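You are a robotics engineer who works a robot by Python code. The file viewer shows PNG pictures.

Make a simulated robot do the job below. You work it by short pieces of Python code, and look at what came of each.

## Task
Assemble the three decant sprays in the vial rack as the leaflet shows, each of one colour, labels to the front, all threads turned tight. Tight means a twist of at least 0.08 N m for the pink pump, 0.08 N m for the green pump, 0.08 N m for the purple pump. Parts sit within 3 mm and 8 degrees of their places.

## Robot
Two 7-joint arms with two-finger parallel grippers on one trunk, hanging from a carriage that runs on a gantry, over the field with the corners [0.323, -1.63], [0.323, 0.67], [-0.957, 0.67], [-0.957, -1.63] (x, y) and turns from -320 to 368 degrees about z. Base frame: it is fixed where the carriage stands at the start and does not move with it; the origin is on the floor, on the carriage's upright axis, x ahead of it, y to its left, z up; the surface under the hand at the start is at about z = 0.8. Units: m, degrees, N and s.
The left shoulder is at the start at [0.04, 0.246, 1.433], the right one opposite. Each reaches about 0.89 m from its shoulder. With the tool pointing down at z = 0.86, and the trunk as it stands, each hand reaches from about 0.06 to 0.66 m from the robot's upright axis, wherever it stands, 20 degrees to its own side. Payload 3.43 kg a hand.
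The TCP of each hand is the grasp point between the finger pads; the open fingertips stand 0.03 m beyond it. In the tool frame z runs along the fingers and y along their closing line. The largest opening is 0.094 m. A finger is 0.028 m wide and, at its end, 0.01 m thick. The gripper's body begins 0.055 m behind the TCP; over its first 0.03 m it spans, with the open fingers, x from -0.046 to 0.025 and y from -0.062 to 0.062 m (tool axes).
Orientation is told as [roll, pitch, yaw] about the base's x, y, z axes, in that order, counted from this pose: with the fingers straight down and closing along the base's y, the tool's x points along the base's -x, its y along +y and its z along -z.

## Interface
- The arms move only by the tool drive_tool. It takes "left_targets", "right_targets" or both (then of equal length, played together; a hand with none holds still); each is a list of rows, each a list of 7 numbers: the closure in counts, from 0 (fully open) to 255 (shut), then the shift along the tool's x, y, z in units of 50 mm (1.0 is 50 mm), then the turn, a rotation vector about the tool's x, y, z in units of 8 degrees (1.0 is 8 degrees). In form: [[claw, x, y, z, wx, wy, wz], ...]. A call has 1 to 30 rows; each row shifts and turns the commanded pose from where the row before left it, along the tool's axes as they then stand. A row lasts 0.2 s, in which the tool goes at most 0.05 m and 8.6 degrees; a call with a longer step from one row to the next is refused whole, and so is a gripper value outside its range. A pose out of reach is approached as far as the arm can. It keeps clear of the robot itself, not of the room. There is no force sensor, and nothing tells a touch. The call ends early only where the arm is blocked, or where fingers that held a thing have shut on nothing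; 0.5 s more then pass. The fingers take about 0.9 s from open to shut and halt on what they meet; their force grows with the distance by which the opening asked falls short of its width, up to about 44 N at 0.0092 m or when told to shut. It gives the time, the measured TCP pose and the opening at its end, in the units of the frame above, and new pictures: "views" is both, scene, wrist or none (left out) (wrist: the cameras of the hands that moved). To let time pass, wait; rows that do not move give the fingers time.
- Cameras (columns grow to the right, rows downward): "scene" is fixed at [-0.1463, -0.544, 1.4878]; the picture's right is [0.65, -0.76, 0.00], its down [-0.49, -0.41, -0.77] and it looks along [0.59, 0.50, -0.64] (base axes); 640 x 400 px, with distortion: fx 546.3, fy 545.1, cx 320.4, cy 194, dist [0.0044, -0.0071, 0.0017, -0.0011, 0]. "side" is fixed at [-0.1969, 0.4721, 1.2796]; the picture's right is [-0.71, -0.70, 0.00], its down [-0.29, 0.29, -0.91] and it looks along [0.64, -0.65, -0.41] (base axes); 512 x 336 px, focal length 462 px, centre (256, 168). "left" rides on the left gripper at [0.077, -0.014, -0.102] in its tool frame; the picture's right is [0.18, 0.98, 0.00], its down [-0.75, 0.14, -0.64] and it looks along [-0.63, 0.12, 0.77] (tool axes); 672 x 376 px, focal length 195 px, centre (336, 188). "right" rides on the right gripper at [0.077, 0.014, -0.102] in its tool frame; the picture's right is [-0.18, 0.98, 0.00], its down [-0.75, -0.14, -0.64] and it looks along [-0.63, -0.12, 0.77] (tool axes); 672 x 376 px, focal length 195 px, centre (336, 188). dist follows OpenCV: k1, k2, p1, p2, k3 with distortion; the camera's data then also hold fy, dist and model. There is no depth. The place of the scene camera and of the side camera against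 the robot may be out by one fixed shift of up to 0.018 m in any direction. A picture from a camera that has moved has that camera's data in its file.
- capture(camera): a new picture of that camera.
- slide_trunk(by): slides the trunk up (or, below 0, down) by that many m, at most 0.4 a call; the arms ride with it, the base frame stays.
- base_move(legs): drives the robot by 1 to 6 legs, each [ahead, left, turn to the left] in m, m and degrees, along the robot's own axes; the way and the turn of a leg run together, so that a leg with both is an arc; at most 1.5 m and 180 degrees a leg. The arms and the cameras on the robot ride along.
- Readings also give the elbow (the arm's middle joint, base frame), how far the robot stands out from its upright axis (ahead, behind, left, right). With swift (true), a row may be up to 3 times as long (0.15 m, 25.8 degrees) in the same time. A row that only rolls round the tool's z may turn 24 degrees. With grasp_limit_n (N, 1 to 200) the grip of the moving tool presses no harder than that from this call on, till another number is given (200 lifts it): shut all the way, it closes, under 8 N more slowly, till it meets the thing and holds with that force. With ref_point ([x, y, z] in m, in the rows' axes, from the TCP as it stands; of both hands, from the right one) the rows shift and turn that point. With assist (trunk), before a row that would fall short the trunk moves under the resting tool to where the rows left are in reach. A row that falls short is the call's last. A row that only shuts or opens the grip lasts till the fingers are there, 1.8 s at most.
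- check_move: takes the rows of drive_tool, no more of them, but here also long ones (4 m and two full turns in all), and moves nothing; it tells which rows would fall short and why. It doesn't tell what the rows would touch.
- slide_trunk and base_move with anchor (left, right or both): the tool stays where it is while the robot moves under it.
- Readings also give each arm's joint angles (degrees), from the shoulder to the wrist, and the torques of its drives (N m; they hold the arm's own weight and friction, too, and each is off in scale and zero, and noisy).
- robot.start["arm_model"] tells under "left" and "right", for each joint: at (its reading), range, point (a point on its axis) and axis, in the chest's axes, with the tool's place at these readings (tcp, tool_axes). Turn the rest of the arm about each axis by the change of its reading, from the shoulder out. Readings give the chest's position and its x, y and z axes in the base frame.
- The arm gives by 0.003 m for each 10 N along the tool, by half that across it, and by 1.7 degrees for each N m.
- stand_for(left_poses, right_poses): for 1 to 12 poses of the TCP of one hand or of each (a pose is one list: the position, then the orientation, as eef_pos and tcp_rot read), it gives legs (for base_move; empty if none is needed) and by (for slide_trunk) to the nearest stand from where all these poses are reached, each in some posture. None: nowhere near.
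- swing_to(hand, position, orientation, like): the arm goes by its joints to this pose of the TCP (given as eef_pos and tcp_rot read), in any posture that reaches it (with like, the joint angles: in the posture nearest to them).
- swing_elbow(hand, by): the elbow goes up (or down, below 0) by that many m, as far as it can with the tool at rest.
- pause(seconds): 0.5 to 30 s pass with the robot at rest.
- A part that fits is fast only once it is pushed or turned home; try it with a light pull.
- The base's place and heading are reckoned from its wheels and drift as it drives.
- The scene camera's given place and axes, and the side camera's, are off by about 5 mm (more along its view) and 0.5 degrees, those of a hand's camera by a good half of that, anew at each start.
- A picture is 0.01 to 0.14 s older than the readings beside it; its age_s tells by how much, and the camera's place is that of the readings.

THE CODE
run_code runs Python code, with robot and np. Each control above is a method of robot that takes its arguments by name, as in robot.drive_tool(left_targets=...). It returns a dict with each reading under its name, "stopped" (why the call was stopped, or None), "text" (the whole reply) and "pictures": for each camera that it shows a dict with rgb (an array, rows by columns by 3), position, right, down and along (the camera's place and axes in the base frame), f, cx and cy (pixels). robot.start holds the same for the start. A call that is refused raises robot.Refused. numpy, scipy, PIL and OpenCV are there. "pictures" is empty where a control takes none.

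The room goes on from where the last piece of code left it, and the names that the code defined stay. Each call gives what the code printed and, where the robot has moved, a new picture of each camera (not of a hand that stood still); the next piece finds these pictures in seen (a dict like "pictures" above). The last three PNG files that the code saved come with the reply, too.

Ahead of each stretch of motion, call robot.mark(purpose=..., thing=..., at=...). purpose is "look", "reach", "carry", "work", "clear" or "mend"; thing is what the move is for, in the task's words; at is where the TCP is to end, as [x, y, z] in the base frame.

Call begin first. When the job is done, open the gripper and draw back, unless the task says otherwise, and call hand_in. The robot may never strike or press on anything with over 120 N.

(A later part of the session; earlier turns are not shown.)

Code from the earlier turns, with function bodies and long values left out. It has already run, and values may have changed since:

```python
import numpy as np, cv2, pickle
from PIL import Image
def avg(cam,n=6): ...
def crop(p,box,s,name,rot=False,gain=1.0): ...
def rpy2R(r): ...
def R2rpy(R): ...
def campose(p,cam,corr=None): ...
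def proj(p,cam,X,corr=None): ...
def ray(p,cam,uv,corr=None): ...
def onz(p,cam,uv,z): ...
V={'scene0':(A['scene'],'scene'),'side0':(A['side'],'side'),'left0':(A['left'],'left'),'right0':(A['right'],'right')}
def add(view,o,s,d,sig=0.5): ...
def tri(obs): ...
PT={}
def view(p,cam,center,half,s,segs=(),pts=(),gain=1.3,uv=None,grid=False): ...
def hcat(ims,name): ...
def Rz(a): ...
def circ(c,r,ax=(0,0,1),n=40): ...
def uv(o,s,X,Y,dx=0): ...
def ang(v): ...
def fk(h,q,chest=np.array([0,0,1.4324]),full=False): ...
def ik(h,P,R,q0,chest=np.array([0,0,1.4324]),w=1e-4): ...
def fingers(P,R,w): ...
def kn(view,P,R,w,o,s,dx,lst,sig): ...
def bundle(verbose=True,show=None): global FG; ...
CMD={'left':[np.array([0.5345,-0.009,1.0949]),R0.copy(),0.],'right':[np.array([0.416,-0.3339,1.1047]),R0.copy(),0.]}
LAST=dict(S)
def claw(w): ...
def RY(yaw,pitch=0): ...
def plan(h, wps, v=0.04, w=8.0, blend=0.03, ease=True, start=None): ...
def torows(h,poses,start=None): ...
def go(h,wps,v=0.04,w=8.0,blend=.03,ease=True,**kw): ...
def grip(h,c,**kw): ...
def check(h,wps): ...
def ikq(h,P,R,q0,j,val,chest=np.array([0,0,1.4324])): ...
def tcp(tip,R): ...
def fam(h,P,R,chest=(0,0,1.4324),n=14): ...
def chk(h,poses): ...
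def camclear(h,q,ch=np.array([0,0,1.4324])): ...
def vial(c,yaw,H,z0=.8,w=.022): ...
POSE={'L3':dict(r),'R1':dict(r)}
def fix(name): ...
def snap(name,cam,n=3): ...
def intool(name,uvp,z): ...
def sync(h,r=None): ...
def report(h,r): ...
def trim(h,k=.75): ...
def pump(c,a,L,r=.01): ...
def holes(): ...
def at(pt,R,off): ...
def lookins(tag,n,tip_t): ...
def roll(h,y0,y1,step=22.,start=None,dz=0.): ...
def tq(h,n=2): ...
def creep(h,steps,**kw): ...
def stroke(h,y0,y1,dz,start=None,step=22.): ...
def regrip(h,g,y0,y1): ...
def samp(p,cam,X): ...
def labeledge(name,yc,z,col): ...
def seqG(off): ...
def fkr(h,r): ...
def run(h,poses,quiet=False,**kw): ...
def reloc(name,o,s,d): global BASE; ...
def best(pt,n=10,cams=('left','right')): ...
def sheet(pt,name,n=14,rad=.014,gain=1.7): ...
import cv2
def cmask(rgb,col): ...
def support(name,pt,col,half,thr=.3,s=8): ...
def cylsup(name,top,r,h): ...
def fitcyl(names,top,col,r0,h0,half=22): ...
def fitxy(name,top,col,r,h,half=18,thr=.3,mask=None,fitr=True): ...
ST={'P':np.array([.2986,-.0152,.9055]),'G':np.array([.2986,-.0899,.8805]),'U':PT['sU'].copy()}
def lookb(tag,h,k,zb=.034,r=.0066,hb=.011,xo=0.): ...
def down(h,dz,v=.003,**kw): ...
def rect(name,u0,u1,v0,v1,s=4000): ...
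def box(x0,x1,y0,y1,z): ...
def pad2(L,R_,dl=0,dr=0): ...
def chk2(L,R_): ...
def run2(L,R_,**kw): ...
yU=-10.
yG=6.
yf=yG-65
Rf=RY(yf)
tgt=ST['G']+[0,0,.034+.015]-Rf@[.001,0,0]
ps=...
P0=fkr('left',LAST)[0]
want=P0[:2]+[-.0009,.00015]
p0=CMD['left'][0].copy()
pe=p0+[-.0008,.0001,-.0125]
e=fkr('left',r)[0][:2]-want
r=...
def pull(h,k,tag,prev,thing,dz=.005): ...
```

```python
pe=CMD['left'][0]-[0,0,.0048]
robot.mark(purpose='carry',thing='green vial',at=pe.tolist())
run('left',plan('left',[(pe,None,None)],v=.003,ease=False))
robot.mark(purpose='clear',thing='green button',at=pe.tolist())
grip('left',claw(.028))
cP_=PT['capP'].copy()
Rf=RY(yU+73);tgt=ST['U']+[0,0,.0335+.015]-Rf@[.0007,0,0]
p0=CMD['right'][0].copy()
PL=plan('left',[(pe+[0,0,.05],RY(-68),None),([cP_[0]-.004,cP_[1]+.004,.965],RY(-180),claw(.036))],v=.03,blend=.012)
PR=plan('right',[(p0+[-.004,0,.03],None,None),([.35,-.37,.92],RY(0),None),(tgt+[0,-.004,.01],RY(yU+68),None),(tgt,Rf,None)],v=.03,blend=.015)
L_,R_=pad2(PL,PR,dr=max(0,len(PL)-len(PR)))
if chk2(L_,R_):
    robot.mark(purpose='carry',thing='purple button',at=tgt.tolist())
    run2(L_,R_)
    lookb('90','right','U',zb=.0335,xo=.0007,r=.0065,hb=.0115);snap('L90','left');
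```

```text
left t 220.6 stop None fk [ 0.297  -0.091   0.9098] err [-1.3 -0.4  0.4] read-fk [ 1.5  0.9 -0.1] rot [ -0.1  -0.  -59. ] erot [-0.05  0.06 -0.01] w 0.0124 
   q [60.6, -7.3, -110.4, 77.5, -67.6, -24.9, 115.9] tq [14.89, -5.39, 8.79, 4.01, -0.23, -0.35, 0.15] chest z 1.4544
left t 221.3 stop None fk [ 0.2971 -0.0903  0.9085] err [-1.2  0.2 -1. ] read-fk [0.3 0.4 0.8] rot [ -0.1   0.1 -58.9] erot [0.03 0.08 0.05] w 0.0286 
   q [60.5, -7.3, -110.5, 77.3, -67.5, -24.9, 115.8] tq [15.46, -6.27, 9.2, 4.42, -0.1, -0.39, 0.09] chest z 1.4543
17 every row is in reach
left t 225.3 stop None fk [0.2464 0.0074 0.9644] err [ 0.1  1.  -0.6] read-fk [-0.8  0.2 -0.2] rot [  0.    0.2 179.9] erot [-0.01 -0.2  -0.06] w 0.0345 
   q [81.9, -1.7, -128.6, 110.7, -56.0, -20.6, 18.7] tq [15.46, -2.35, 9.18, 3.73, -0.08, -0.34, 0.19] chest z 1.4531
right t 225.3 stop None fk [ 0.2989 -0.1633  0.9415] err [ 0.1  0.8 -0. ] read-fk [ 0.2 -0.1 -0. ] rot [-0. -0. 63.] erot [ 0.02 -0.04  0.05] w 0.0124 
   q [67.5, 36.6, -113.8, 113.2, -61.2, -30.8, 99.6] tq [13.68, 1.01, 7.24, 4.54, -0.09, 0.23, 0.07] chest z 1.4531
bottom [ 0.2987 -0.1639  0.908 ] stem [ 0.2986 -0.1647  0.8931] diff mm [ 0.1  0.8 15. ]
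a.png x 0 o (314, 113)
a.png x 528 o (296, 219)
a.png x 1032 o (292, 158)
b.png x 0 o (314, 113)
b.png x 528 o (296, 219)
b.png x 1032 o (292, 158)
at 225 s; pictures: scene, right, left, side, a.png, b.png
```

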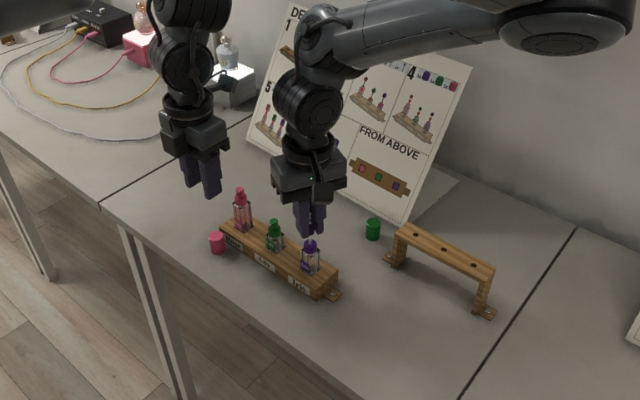

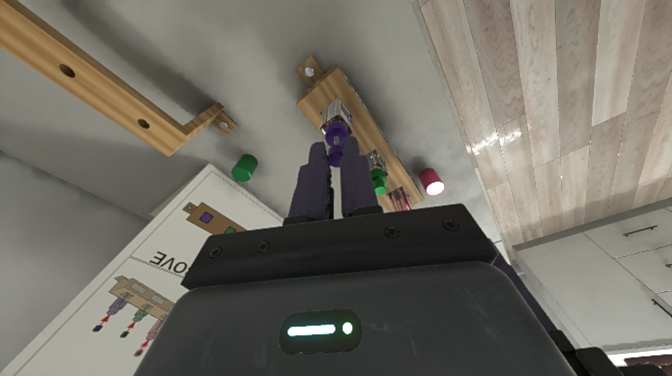

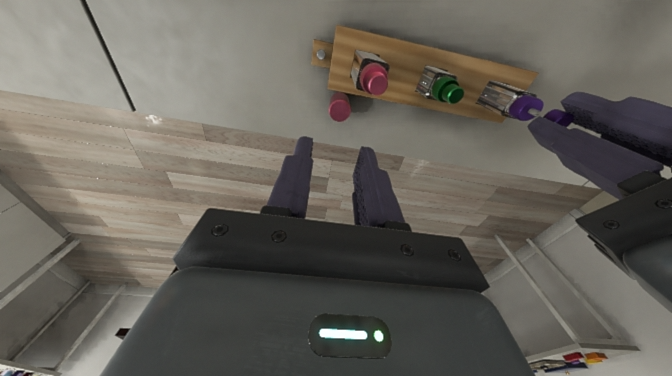

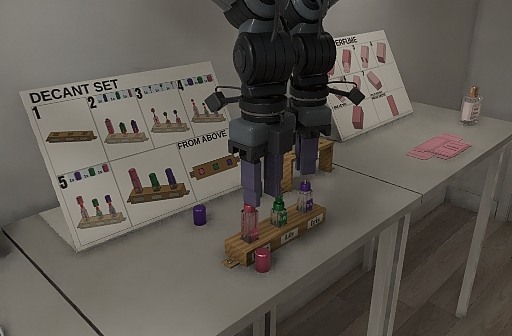

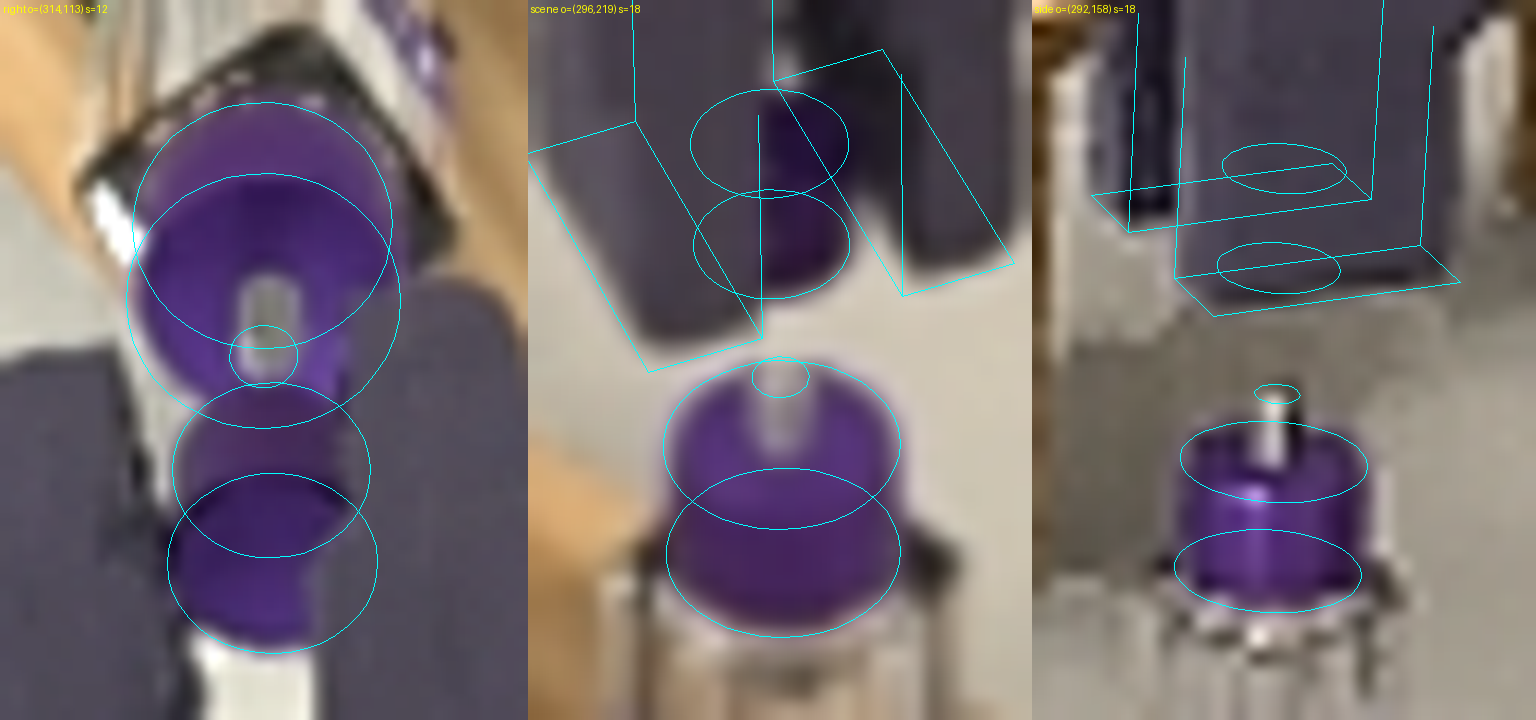

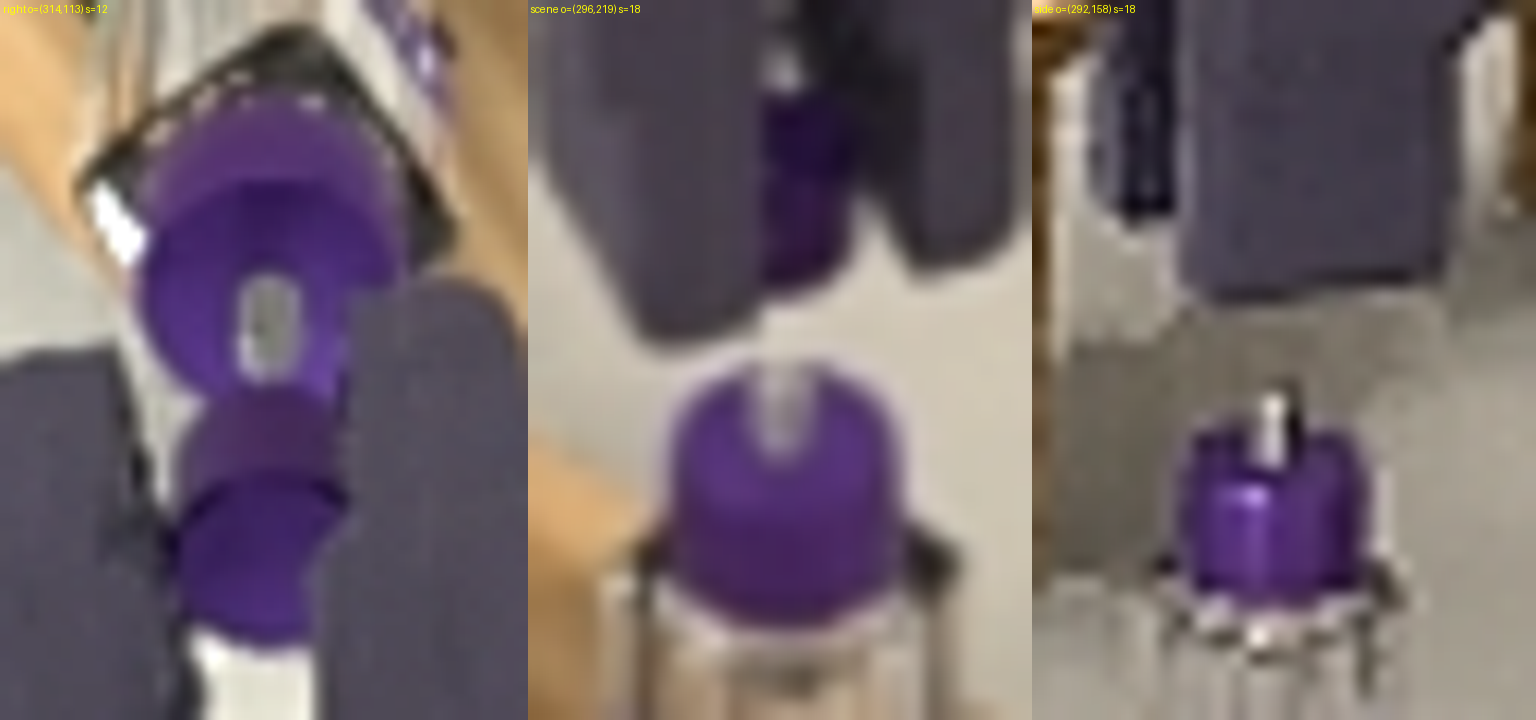

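```python
P0=fkr('right',LAST)[0];want=P0[:2]+[-.0005,-.0006]
p0=CMD['right'][0].copy();pe=p0+[-.0003,-.0003,-.013]
robot.mark(purpose='carry',thing='purple button',at=pe.tolist())
r=go('right',[(pe,None,None)],v=.007)
e=fkr('right',r)[0][:2]-want;print('off',e*1000)
if np.linalg.norm(e)<.001:
    robot.mark(purpose='work',thing='purple button',at=(pe-[0,0,.012]).tolist())
    r=down('right',.0075)
    dep=ST['U'][2]-(fkr('right',r)[0][2]-.0335);print('depth',dep)
    if dep>.002: r=down('right',.0055)
lookb('91','right','U',zb=.0335,xo=.0007,r=.0065,hb=.0115)
p=snap('L91','left');hcat([view(x,'left',ST['U'],(45,30),7,gain=1.7) for x in(V['L90'][0],p)],'c.png')
```

```text
right t 226.4 stop None fk [ 0.2994 -0.1649  0.9285] err [ 0.8 -0.4 -0.1] read-fk [ 0.3  1.1 -0. ] rot [-0.1 -0.1 62.8] erot [-0.01 -0.14 -0.21] w 0.0124 
   q [66.1, 36.4, -114.2, 111.2, -59.3, -31.4, 97.7] tq [12.93, 0.39, 6.98, 4.34, 0.02, 0.22, -0.01] chest z 1.4531
off [ 0.9146 -0.9528]
bottom [ 0.2991 -0.1655  0.895 ] stem [ 0.2986 -0.1647  0.8931] diff mm [ 0.6 -0.7  1.9]
a.png x 0 o (316, 121)
a.png x 528 o (296, 219)
a.png x 1032 o (292, 158)
b.png x 0 o (316, 121)
b.png x 528 o (296, 219)
b.png x 1032 o (292, 158)
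c.png x 0 o (493, 83)
c.png x 630 o (493, 83)
at 226 s; pictures: scene, right, side, a.png, b.png, c.png
```

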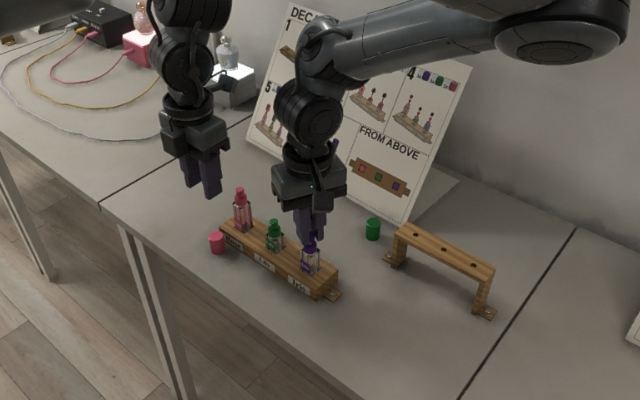

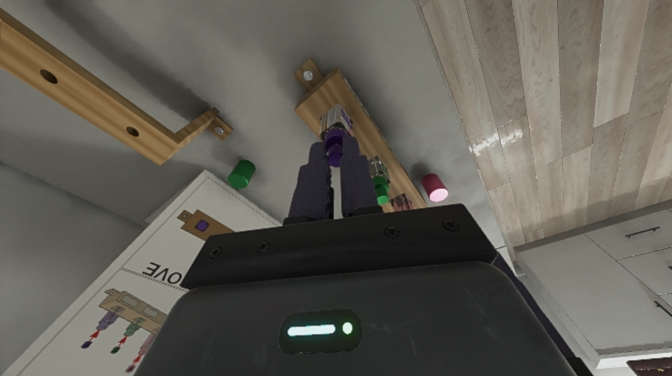

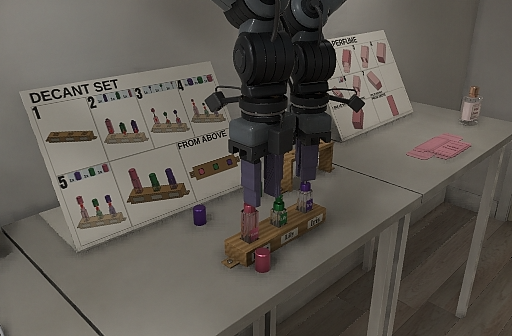

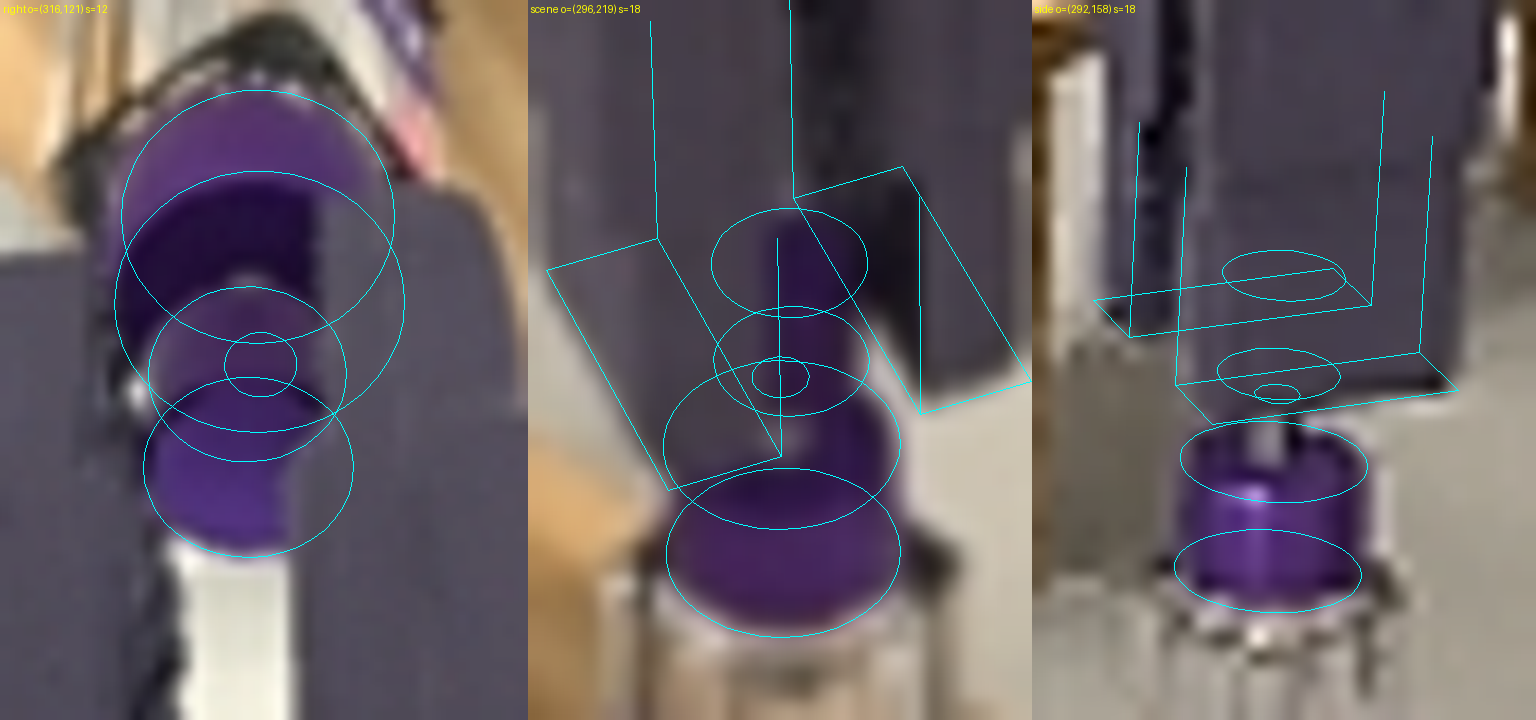

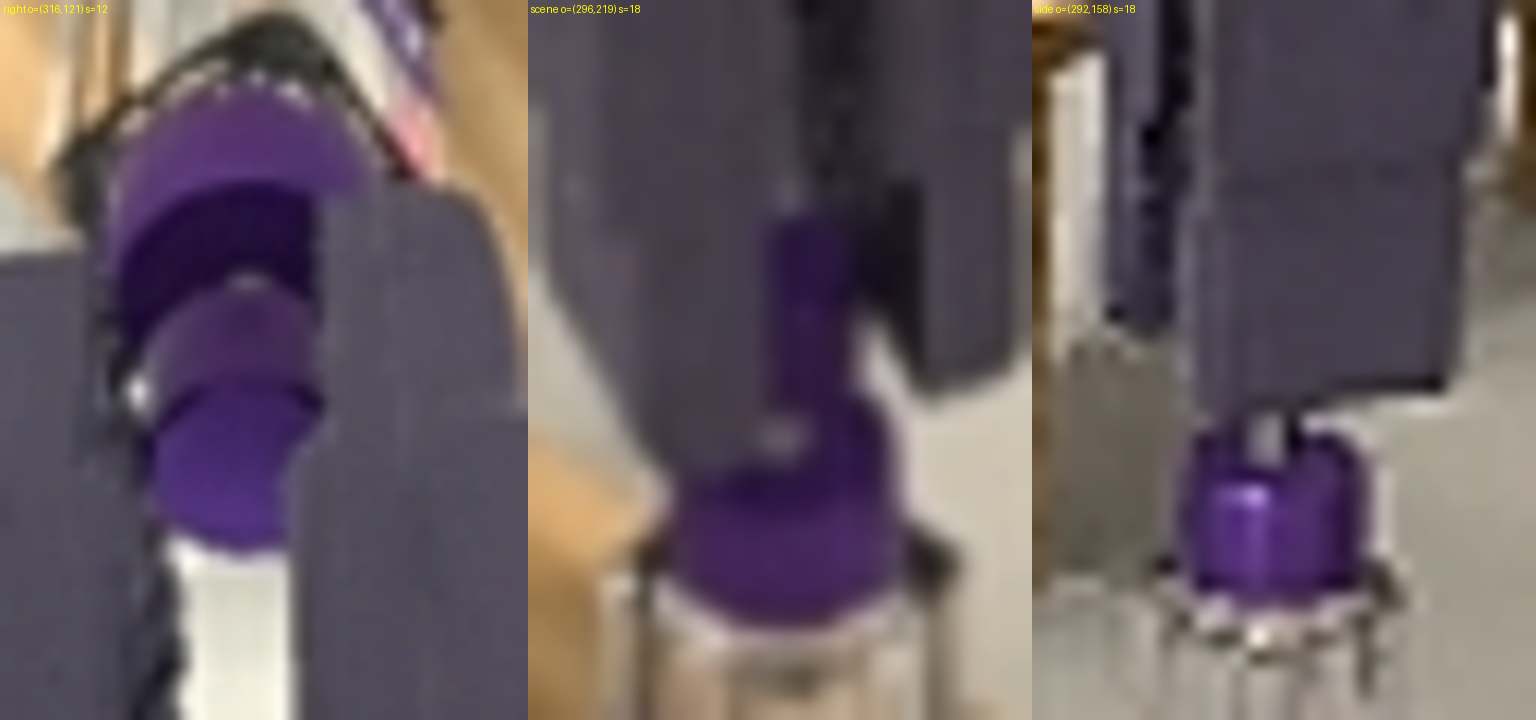

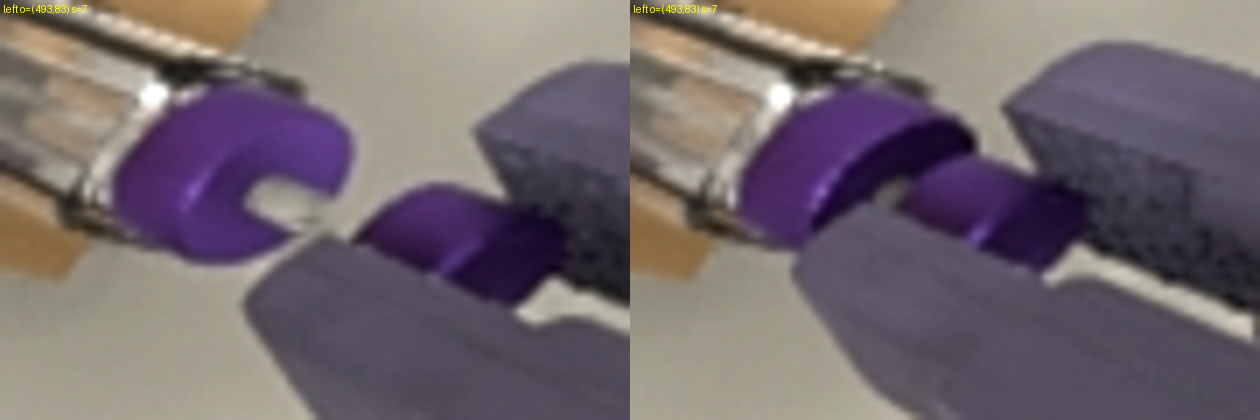

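```python
robot.mark(purpose='work',thing='purple button',at=(CMD['right'][0]-[0,0,.012]).tolist())
r=down('right',.0075)
dep=ST['U'][2]-(fkr('right',r)[0][2]-.0335);print('depth',dep)
if dep>.002:
    r=down('right',.0055);dep=ST['U'][2]-(fkr('right',r)[0][2]-.0335);print('depth',dep)
lookb('92','right','U',zb=.0335,xo=.0007,r=.0065,hb=.0115)
p=snap('L92','left');ims=[p]
if dep>.0038:
    zs=pull('right','U','93','92','purple button');ims.append(snap('L93','left'))
hcat([view(x,'left',ST['U'],(45,30),7,gain=1.7) for x in ims],'c.png')
```

```text
right t 227.3 stop None fk [ 0.3001 -0.1637  0.9257] err [1.5 0.7 4.6] read-fk [0.6 0.3 0.7] rot [-0.1 -0.2 62.9] erot [ 0.1  -0.13 -0.11] w 0.0124 
   q [65.7, 36.2, -114.1, 110.6, -58.9, -31.4, 97.1] tq [10.0, 1.15, 4.06, 1.73, -0.05, 0.0, -0.07] chest z 1.4533
depth 0.0008790925215267364
bottom [ 0.2999 -0.1643  0.8922] stem [ 0.2986 -0.1647  0.8931] diff mm [ 1.3  0.5 -0.9]
a.png x 0 o (316, 122)
a.png x 528 o (296, 219)
a.png x 1032 o (292, 158)
b.png x 0 o (316, 122)
b.png x 528 o (296, 219)
b.png x 1032 o (292, 158)
c.png x 0 o (493, 84)
at 227 s; pictures: scene, side, a.png, b.png, c.png
```

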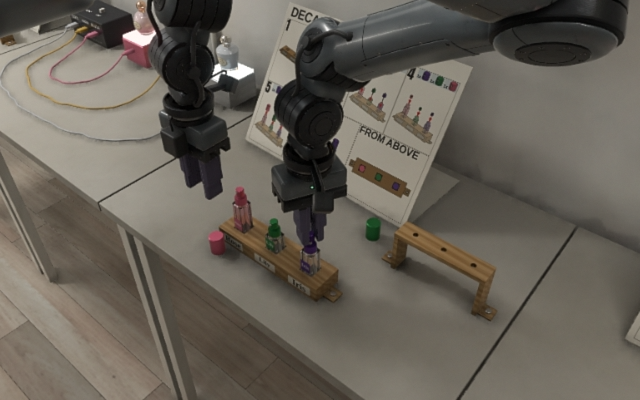

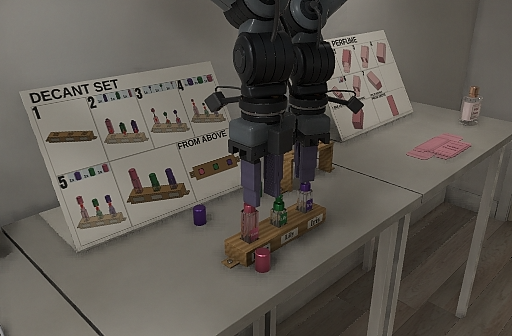

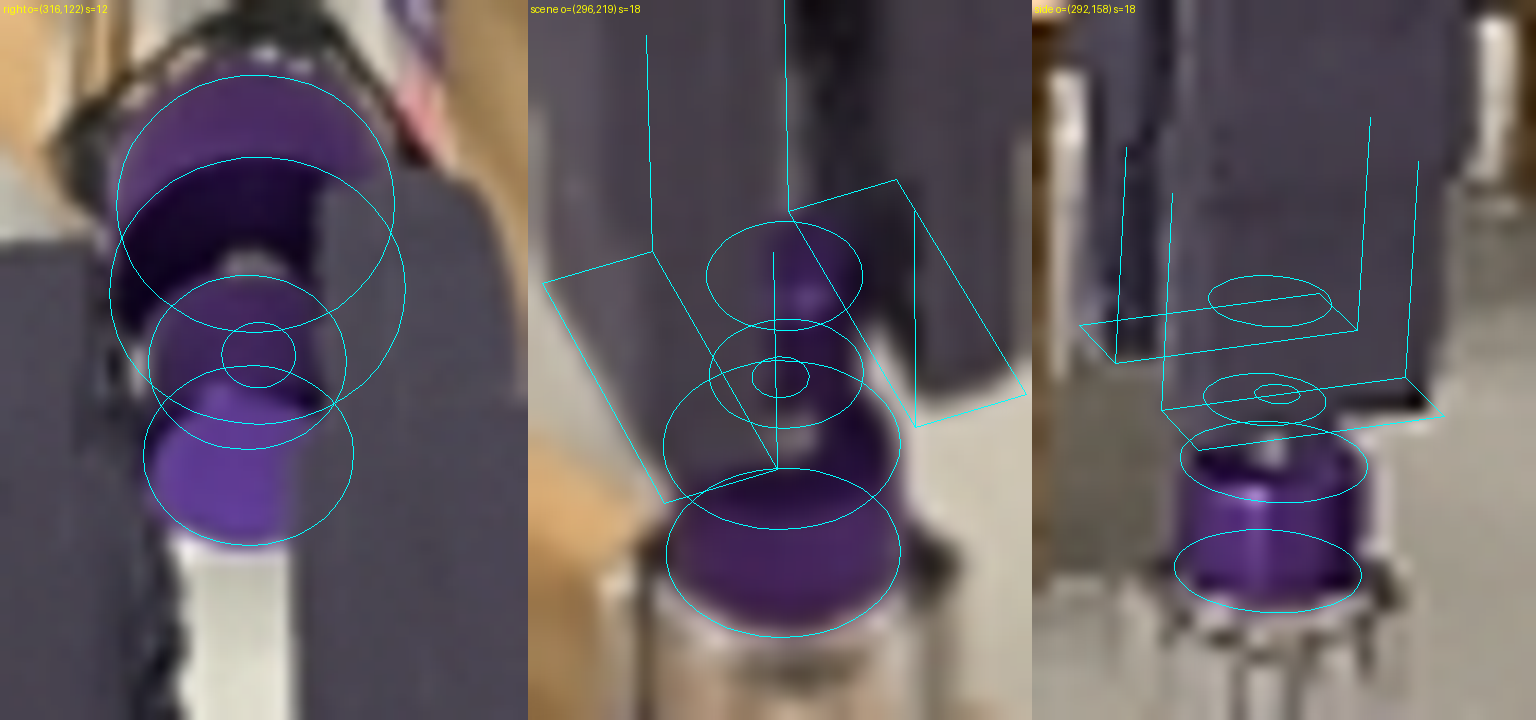

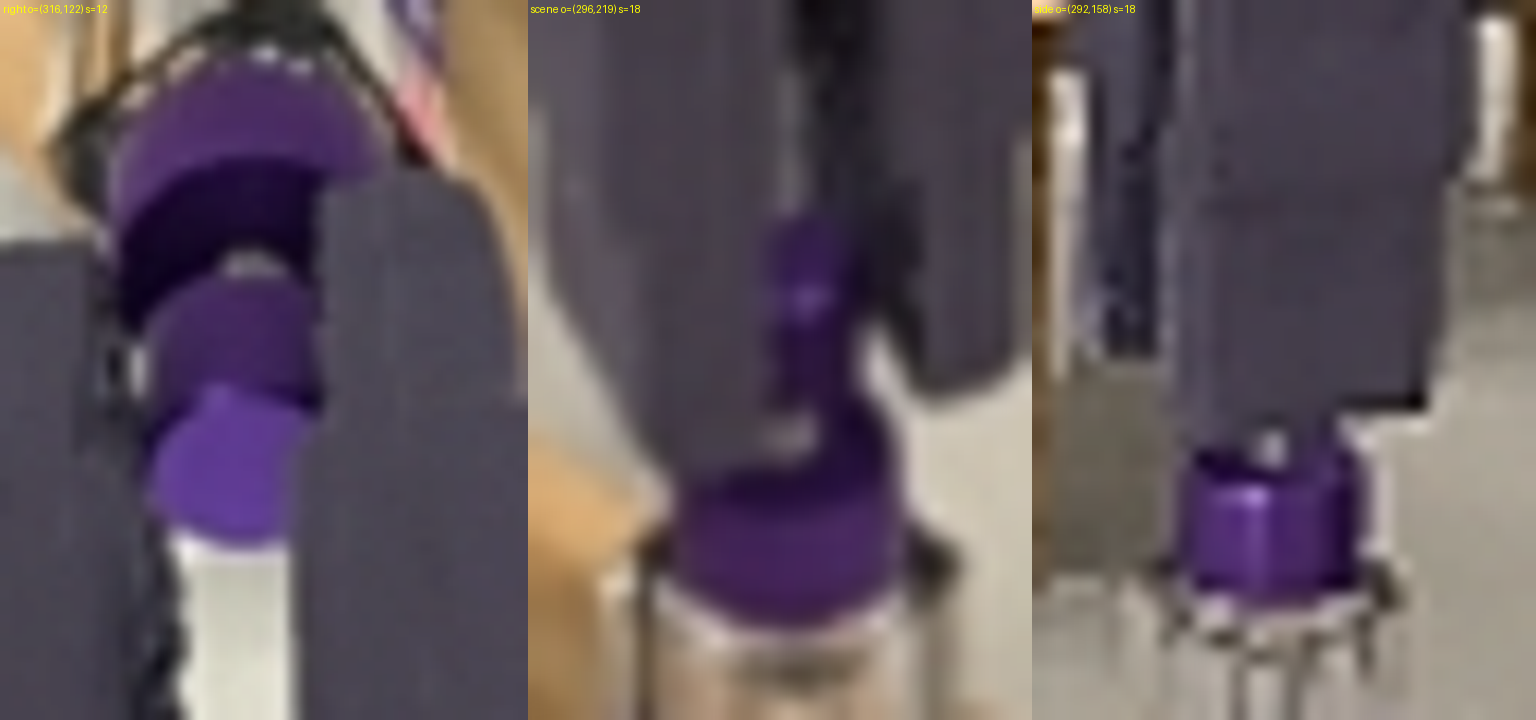

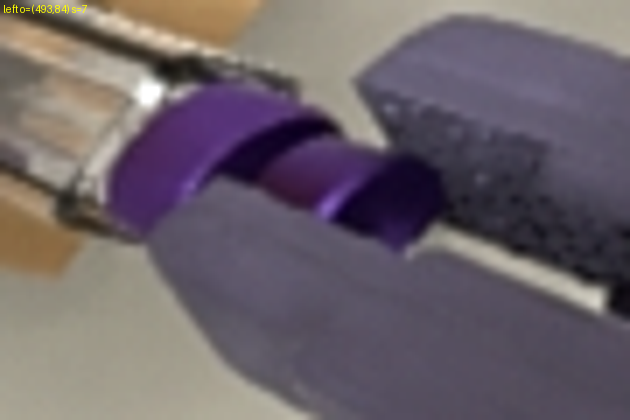

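```python
up=CMD['right'][0]+[0,0,.0075]
robot.mark(purpose='mend',thing='purple button',at=up.tolist())
go('right',[(up,None,None)],v=.004,ease=False)
lookb('93','right','U',zb=.0335,xo=.0007,r=.0065,hb=.0115)
snap('R93','right',6);p=snap('L93','left')
hcat([view(V[k][0],'right',None,(12,18),20,gain=2.4,uv=(337,153)) for k in('R91','R92','R93')],'b.png')
hcat([view(V[k][0],'left',None,(28,20),9,gain=2.,uv=(540,112)) for k in('L91','L92','L93')],'c.png')
```

```text
right t 228.0 stop None fk [ 0.2987 -0.1647  0.9284] err [ 0.1 -0.3 -0.2] read-fk [1.2 0.2 1. ] rot [-0.1  0.  62.8] erot [-0.06 -0.1  -0.18] w 0.0123 
   q [65.9, 36.4, -114.0, 111.2, -59.5, -31.5, 97.7] tq [12.72, 0.66, 6.77, 4.19, -0.09, 0.15, 0.05] chest z 1.453
bottom [ 0.2985 -0.1654  0.8949] stem [ 0.2986 -0.1647  0.8931] diff mm [-0.1 -0.7  1.8]
a.png x 0 o (315, 122)
a.png x 528 o (296, 219)
a.png x 1032 o (292, 158)
b.png x 0 o (315, 122)
b.png x 528 o (296, 219)
b.png x 1032 o (292, 158)
b.png x 0 o (325, 135)
b.png x 480 o (325, 135)
b.png x 960 o (325, 135)
c.png x 0 o (512, 92)
c.png x 504 o (512, 92)
c.png x 1008 o (512, 92)
at 228 s; pictures: scene, side, a.png, b.png, c.png
```

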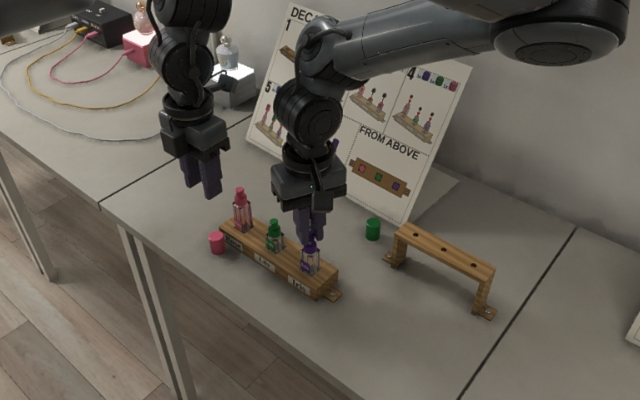

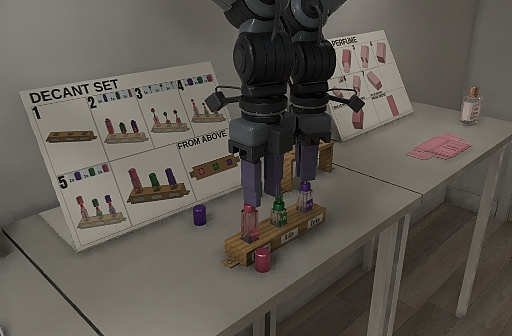

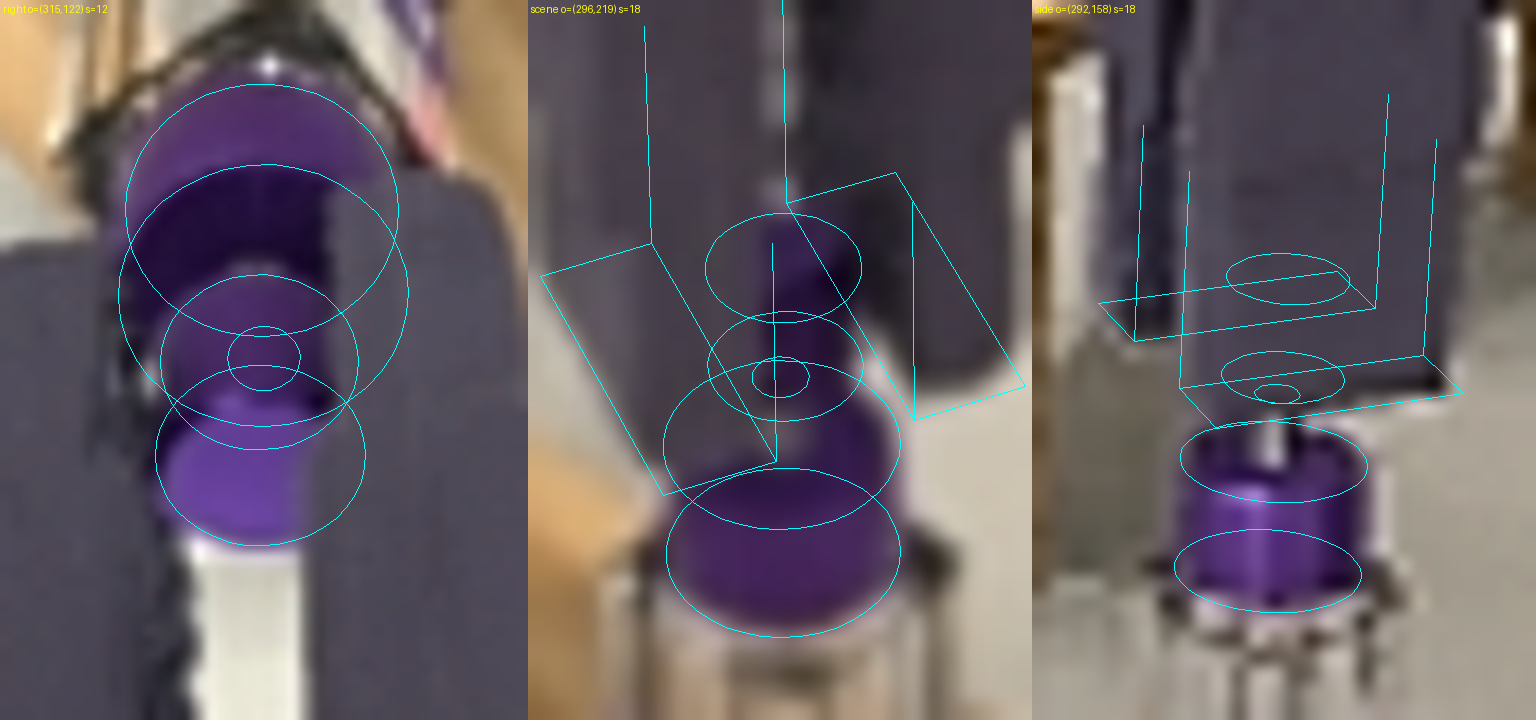

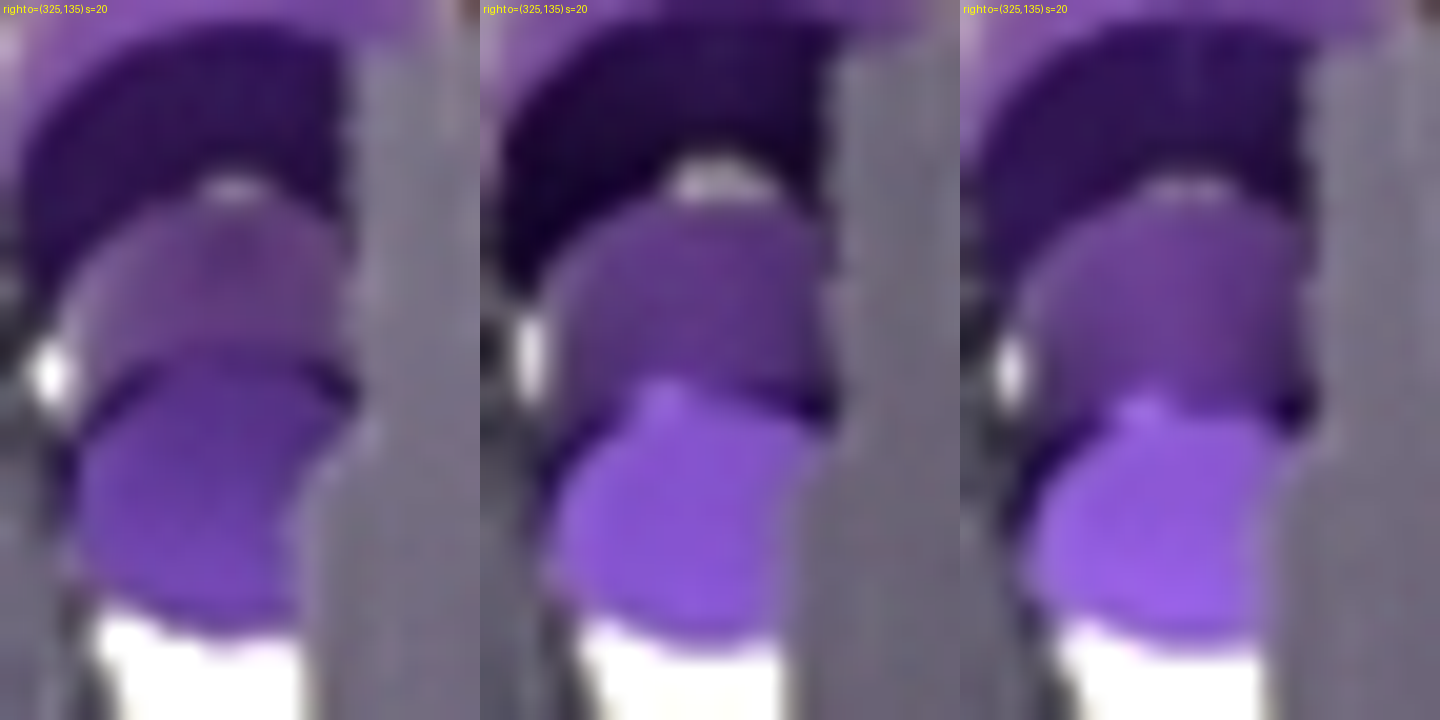

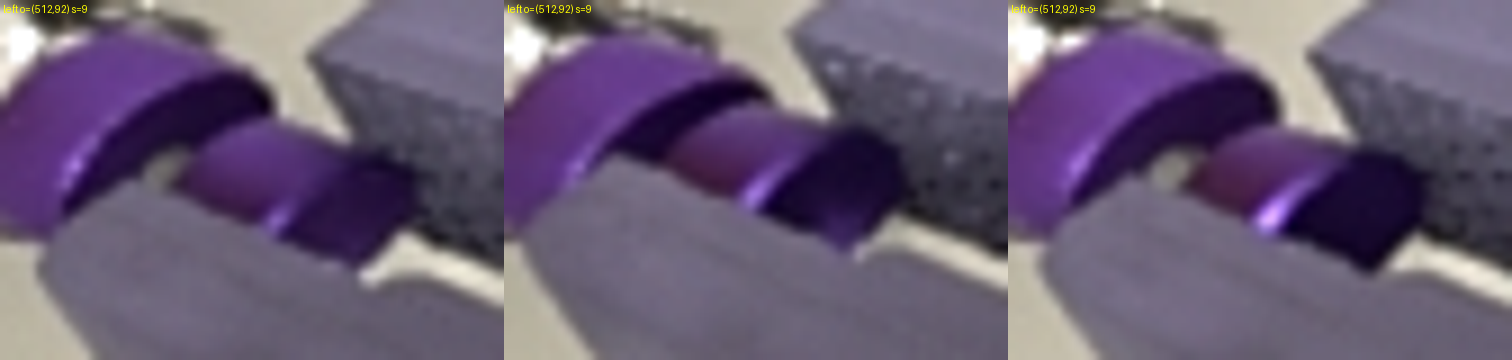

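```python
ims=[]
for k,c,hf in(('L85',(460,190),(80,80)),('L85',(205,70),(70,60))):
    t=ST['P']+[-.0007,-.0005,0];sg=[circ(t+[0,0,.007],.0064),circ(t-[0,0,.005],.0064),circ(t-[0,0,.008],.0098),circ(t-[0,0,.021],.0098)]
    t=ST['G']+[-.0006,-.0003,0];sg+=[circ(t,.002),circ(t-[0,0,.008],.002),circ(t-[0,0,.008],.0098),circ(t-[0,0,.021],.0098)]
    ims.append(view(V[k][0],'left',None,hf,5,sg,gain=1.5,uv=c))
hcat(ims,'a.png')
ims=[]
for k in('R74','R75','R81'):
    t=ST['U'];sg=[circ(t,.0023),circ(t-[0,0,.008],.0023),circ(t-[0,0,.008],.0098),circ(t-[0,0,.021],.0098)]
    ims.append(view(V[k][0],'right',t-[0,0,.01],(38,36),7,sg,gain=1.5))
hcat(ims,'b.png')
```

```text
a.png x 0 o (380, 110)
a.png x 800 o (135, 10)
b.png x 0 o (221, 26)
b.png x 532 o (199, 53)
b.png x 1064 o (84, -1)
at 228 s; pictures: a.png, b.png
```

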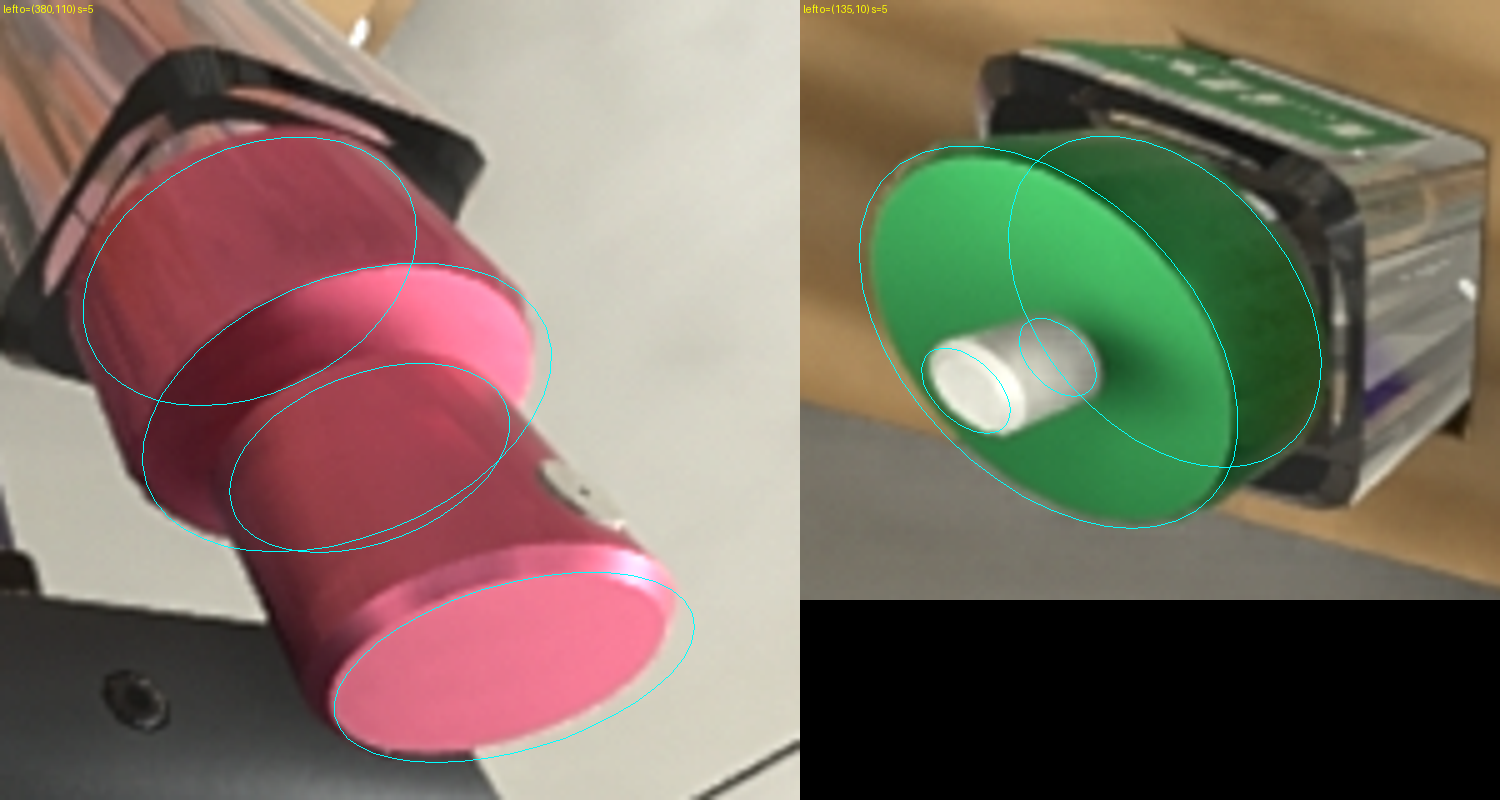

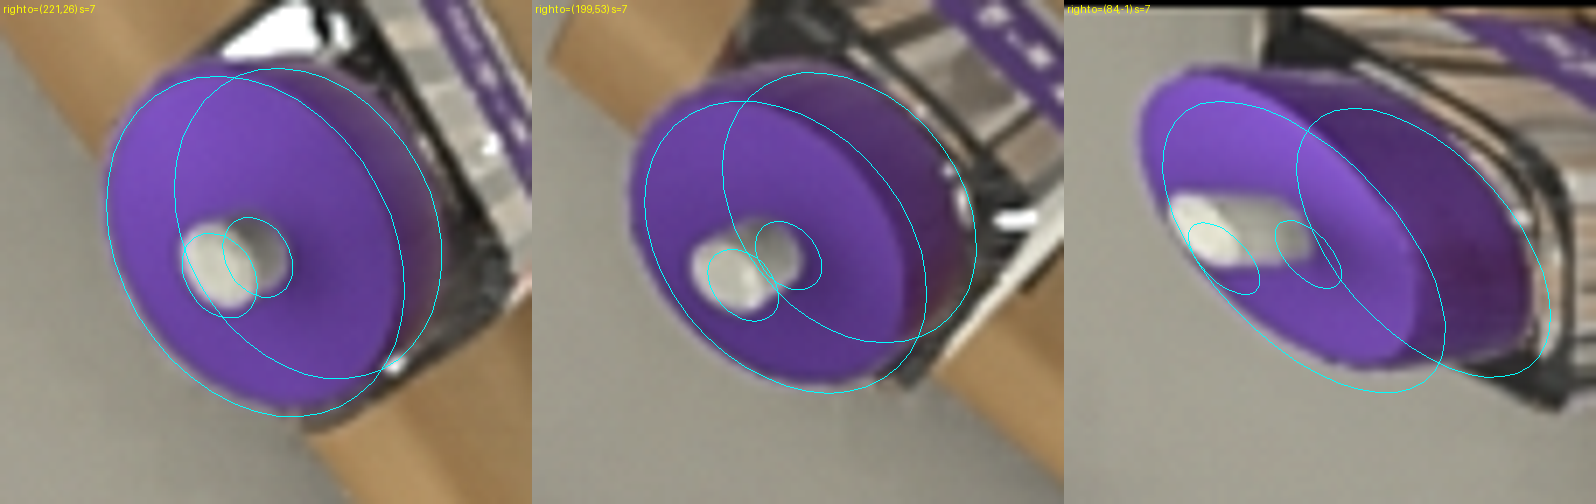

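```python
from scipy.optimize import minimize
def layers_pump(t):
    z=np.array([0,0,1.]);c=t-.008*z
    return [circ(c-.013*z,.01)+circ(c-.0005*z,.01),circ(c,.0095),circ(c,.00235)+circ(t,.0022)]
def layers_but(b,a):
    return [circ(b,.0065,a)+circ(b+.0112*a,.0065,a),circ(b+.0112*a,.0065,a)+circ(b+.012*a,.0059,a),circ(b+.012*a,.0059,a)]
class Fit:
    def __init__(s,name,poly,sig=.55,S=8):
        s.p,s.cam=V[name];poly=np.array(poly,float);s.o=np.floor(poly.min(0)).astype(int)-3;s.wh=np.ceil(poly.max(0)).astype(int)+3-s.o;s.S=S;s.sig=sig
        s.im=s.p['rgb'][s.o[1]:s.o[1]+s.wh[1],s.o[0]:s.o[0]+s.wh[0]].astype(float)
        m=np.zeros(s.wh[::-1],np.uint8);cv2.fillPoly(m,[np.round((poly-s.o-.5)*16).astype(np.int32)],1,shift=4);s.m=m>0
        yy,xx=np.nonzero(s.m);x=(xx-xx.mean())/10;y=(yy-yy.mean())/10;s.B=np.stack([x*0+1,x,y],1)
    def res(s,layers,show=False):
        S=s.S;rem=np.ones((s.wh[1]*S,s.wh[0]*S),np.float32);Ms=[]
        for X in layers[::-1]:
            q=(proj(s.p,s.cam,np.array(X))-s.o)*S-.5;hl=cv2.convexHull(np.round(q*16).astype(np.int32))
            m=np.zeros(rem.shape,np.uint8);cv2.fillConvexPoly(m,hl,255,cv2.LINE_AA,4);m=m.astype(np.float32)/255;Ms.append(m*rem);rem=rem*(1-m)
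        Ms.append(rem);cols=[]
        for m in Ms:
            a=cv2.GaussianBlur(m,(0,0),s.sig*S)[S//2::S,S//2::S][s.m];w=a.sum()+1e-6;Bc=s.B-np.r_[0,(a@s.B/w)[1:]];cols.append(a[:,None]*Bc)
        A_=np.concatenate(cols,1);Y=s.im[s.m];reg=np.diag(np.tile([1e-3,.03,.1],len(Ms)))
        C=np.linalg.solve(A_.T@A_+reg,A_.T@Y);E=A_@C-Y
        if show:
            o=s.im.copy();o[s.m]=A_@C;return Image.fromarray(np.clip(np.concatenate([s.im,o],1)*2.2,0,255).astype(np.uint8)).resize((s.wh[0]*2*12,s.wh[1]*12),Image.BICUBIC)
        return E.ravel()
polyR=[(328.5,134.5),(340.5,134.5),(340.5,155),(338.5,159),(338.5,170),(332,170),(330.5,163),(329.5,150)]
def fitR(name,tilt0):
    F=Fit(name,polyR);P,R=fkr('right',POSE[name])
    def L(x):
        t=ST['U']+R@[x[0],x[1],0]/1000;a=R@[-np.sin(np.radians(x[4])),0,-np.cos(np.radians(x[4]))];b=P+R@[x[2]/1000,x[3]/1000,.0335]
        return layers_pump(t)+layers_but(b,a)
    best_=None
    for x0 in([0,0,.7,0,tilt0],[.5,-.5,1.,0,tilt0+3],[-.5,-.5,.4,0,tilt0-3]):
        r=minimize(lambda x:np.sqrt(F.res(L(x))**2+25).mean(),x0,method='Nelder-Mead',options=dict(initial_simplex=np.vstack([x0,x0+np.diag([.5,.5,.5,.5,3])]),xatol=.02,fatol=1e-3,maxfev=400))
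        if best_ is None or r.fun<best_.fun: best_=r
    x=best_.x;t=ST['U']+R@[x[0],x[1],0]/1000;b=P+R@[x[2]/1000,x[3]/1000,.0335]
    print(name,x.round(2),round(best_.fun,2),'button-stem in tool mm',(R.T@(b-t)*1000).round(2));return F.res(L(x),True),t,b
ims=[fitR(k,t0)[0] for k,t0 in(('R90',0),('R91',0),('R92',8),('R93',9))]
hcat(ims,'a.png')
```

```text
R90 [-0.15  0.56  0.56  0.13 -1.49] 6.04 button-stem in tool mm [ -0.78  -0.13 -14.95]
R91 [-0.16 -0.71  0.8  -0.08  0.71] 5.54 button-stem in tool mm [ 0.66 -0.21 -1.94]
R92 [ 0.71 -0.08  1.32 -0.37  7.38] 5.85 button-stem in tool mm [-1.12 -1.23  0.88]
R93 [ 0.51 -0.36  1.28 -0.27  8.43] 5.92 button-stem in tool mm [ 0.7  -0.11 -1.79]
a.png x 0 o None
a.png x 456 o None
a.png x 912 o None
a.png x 1368 o None
at 228 s; pictures: a.png
```

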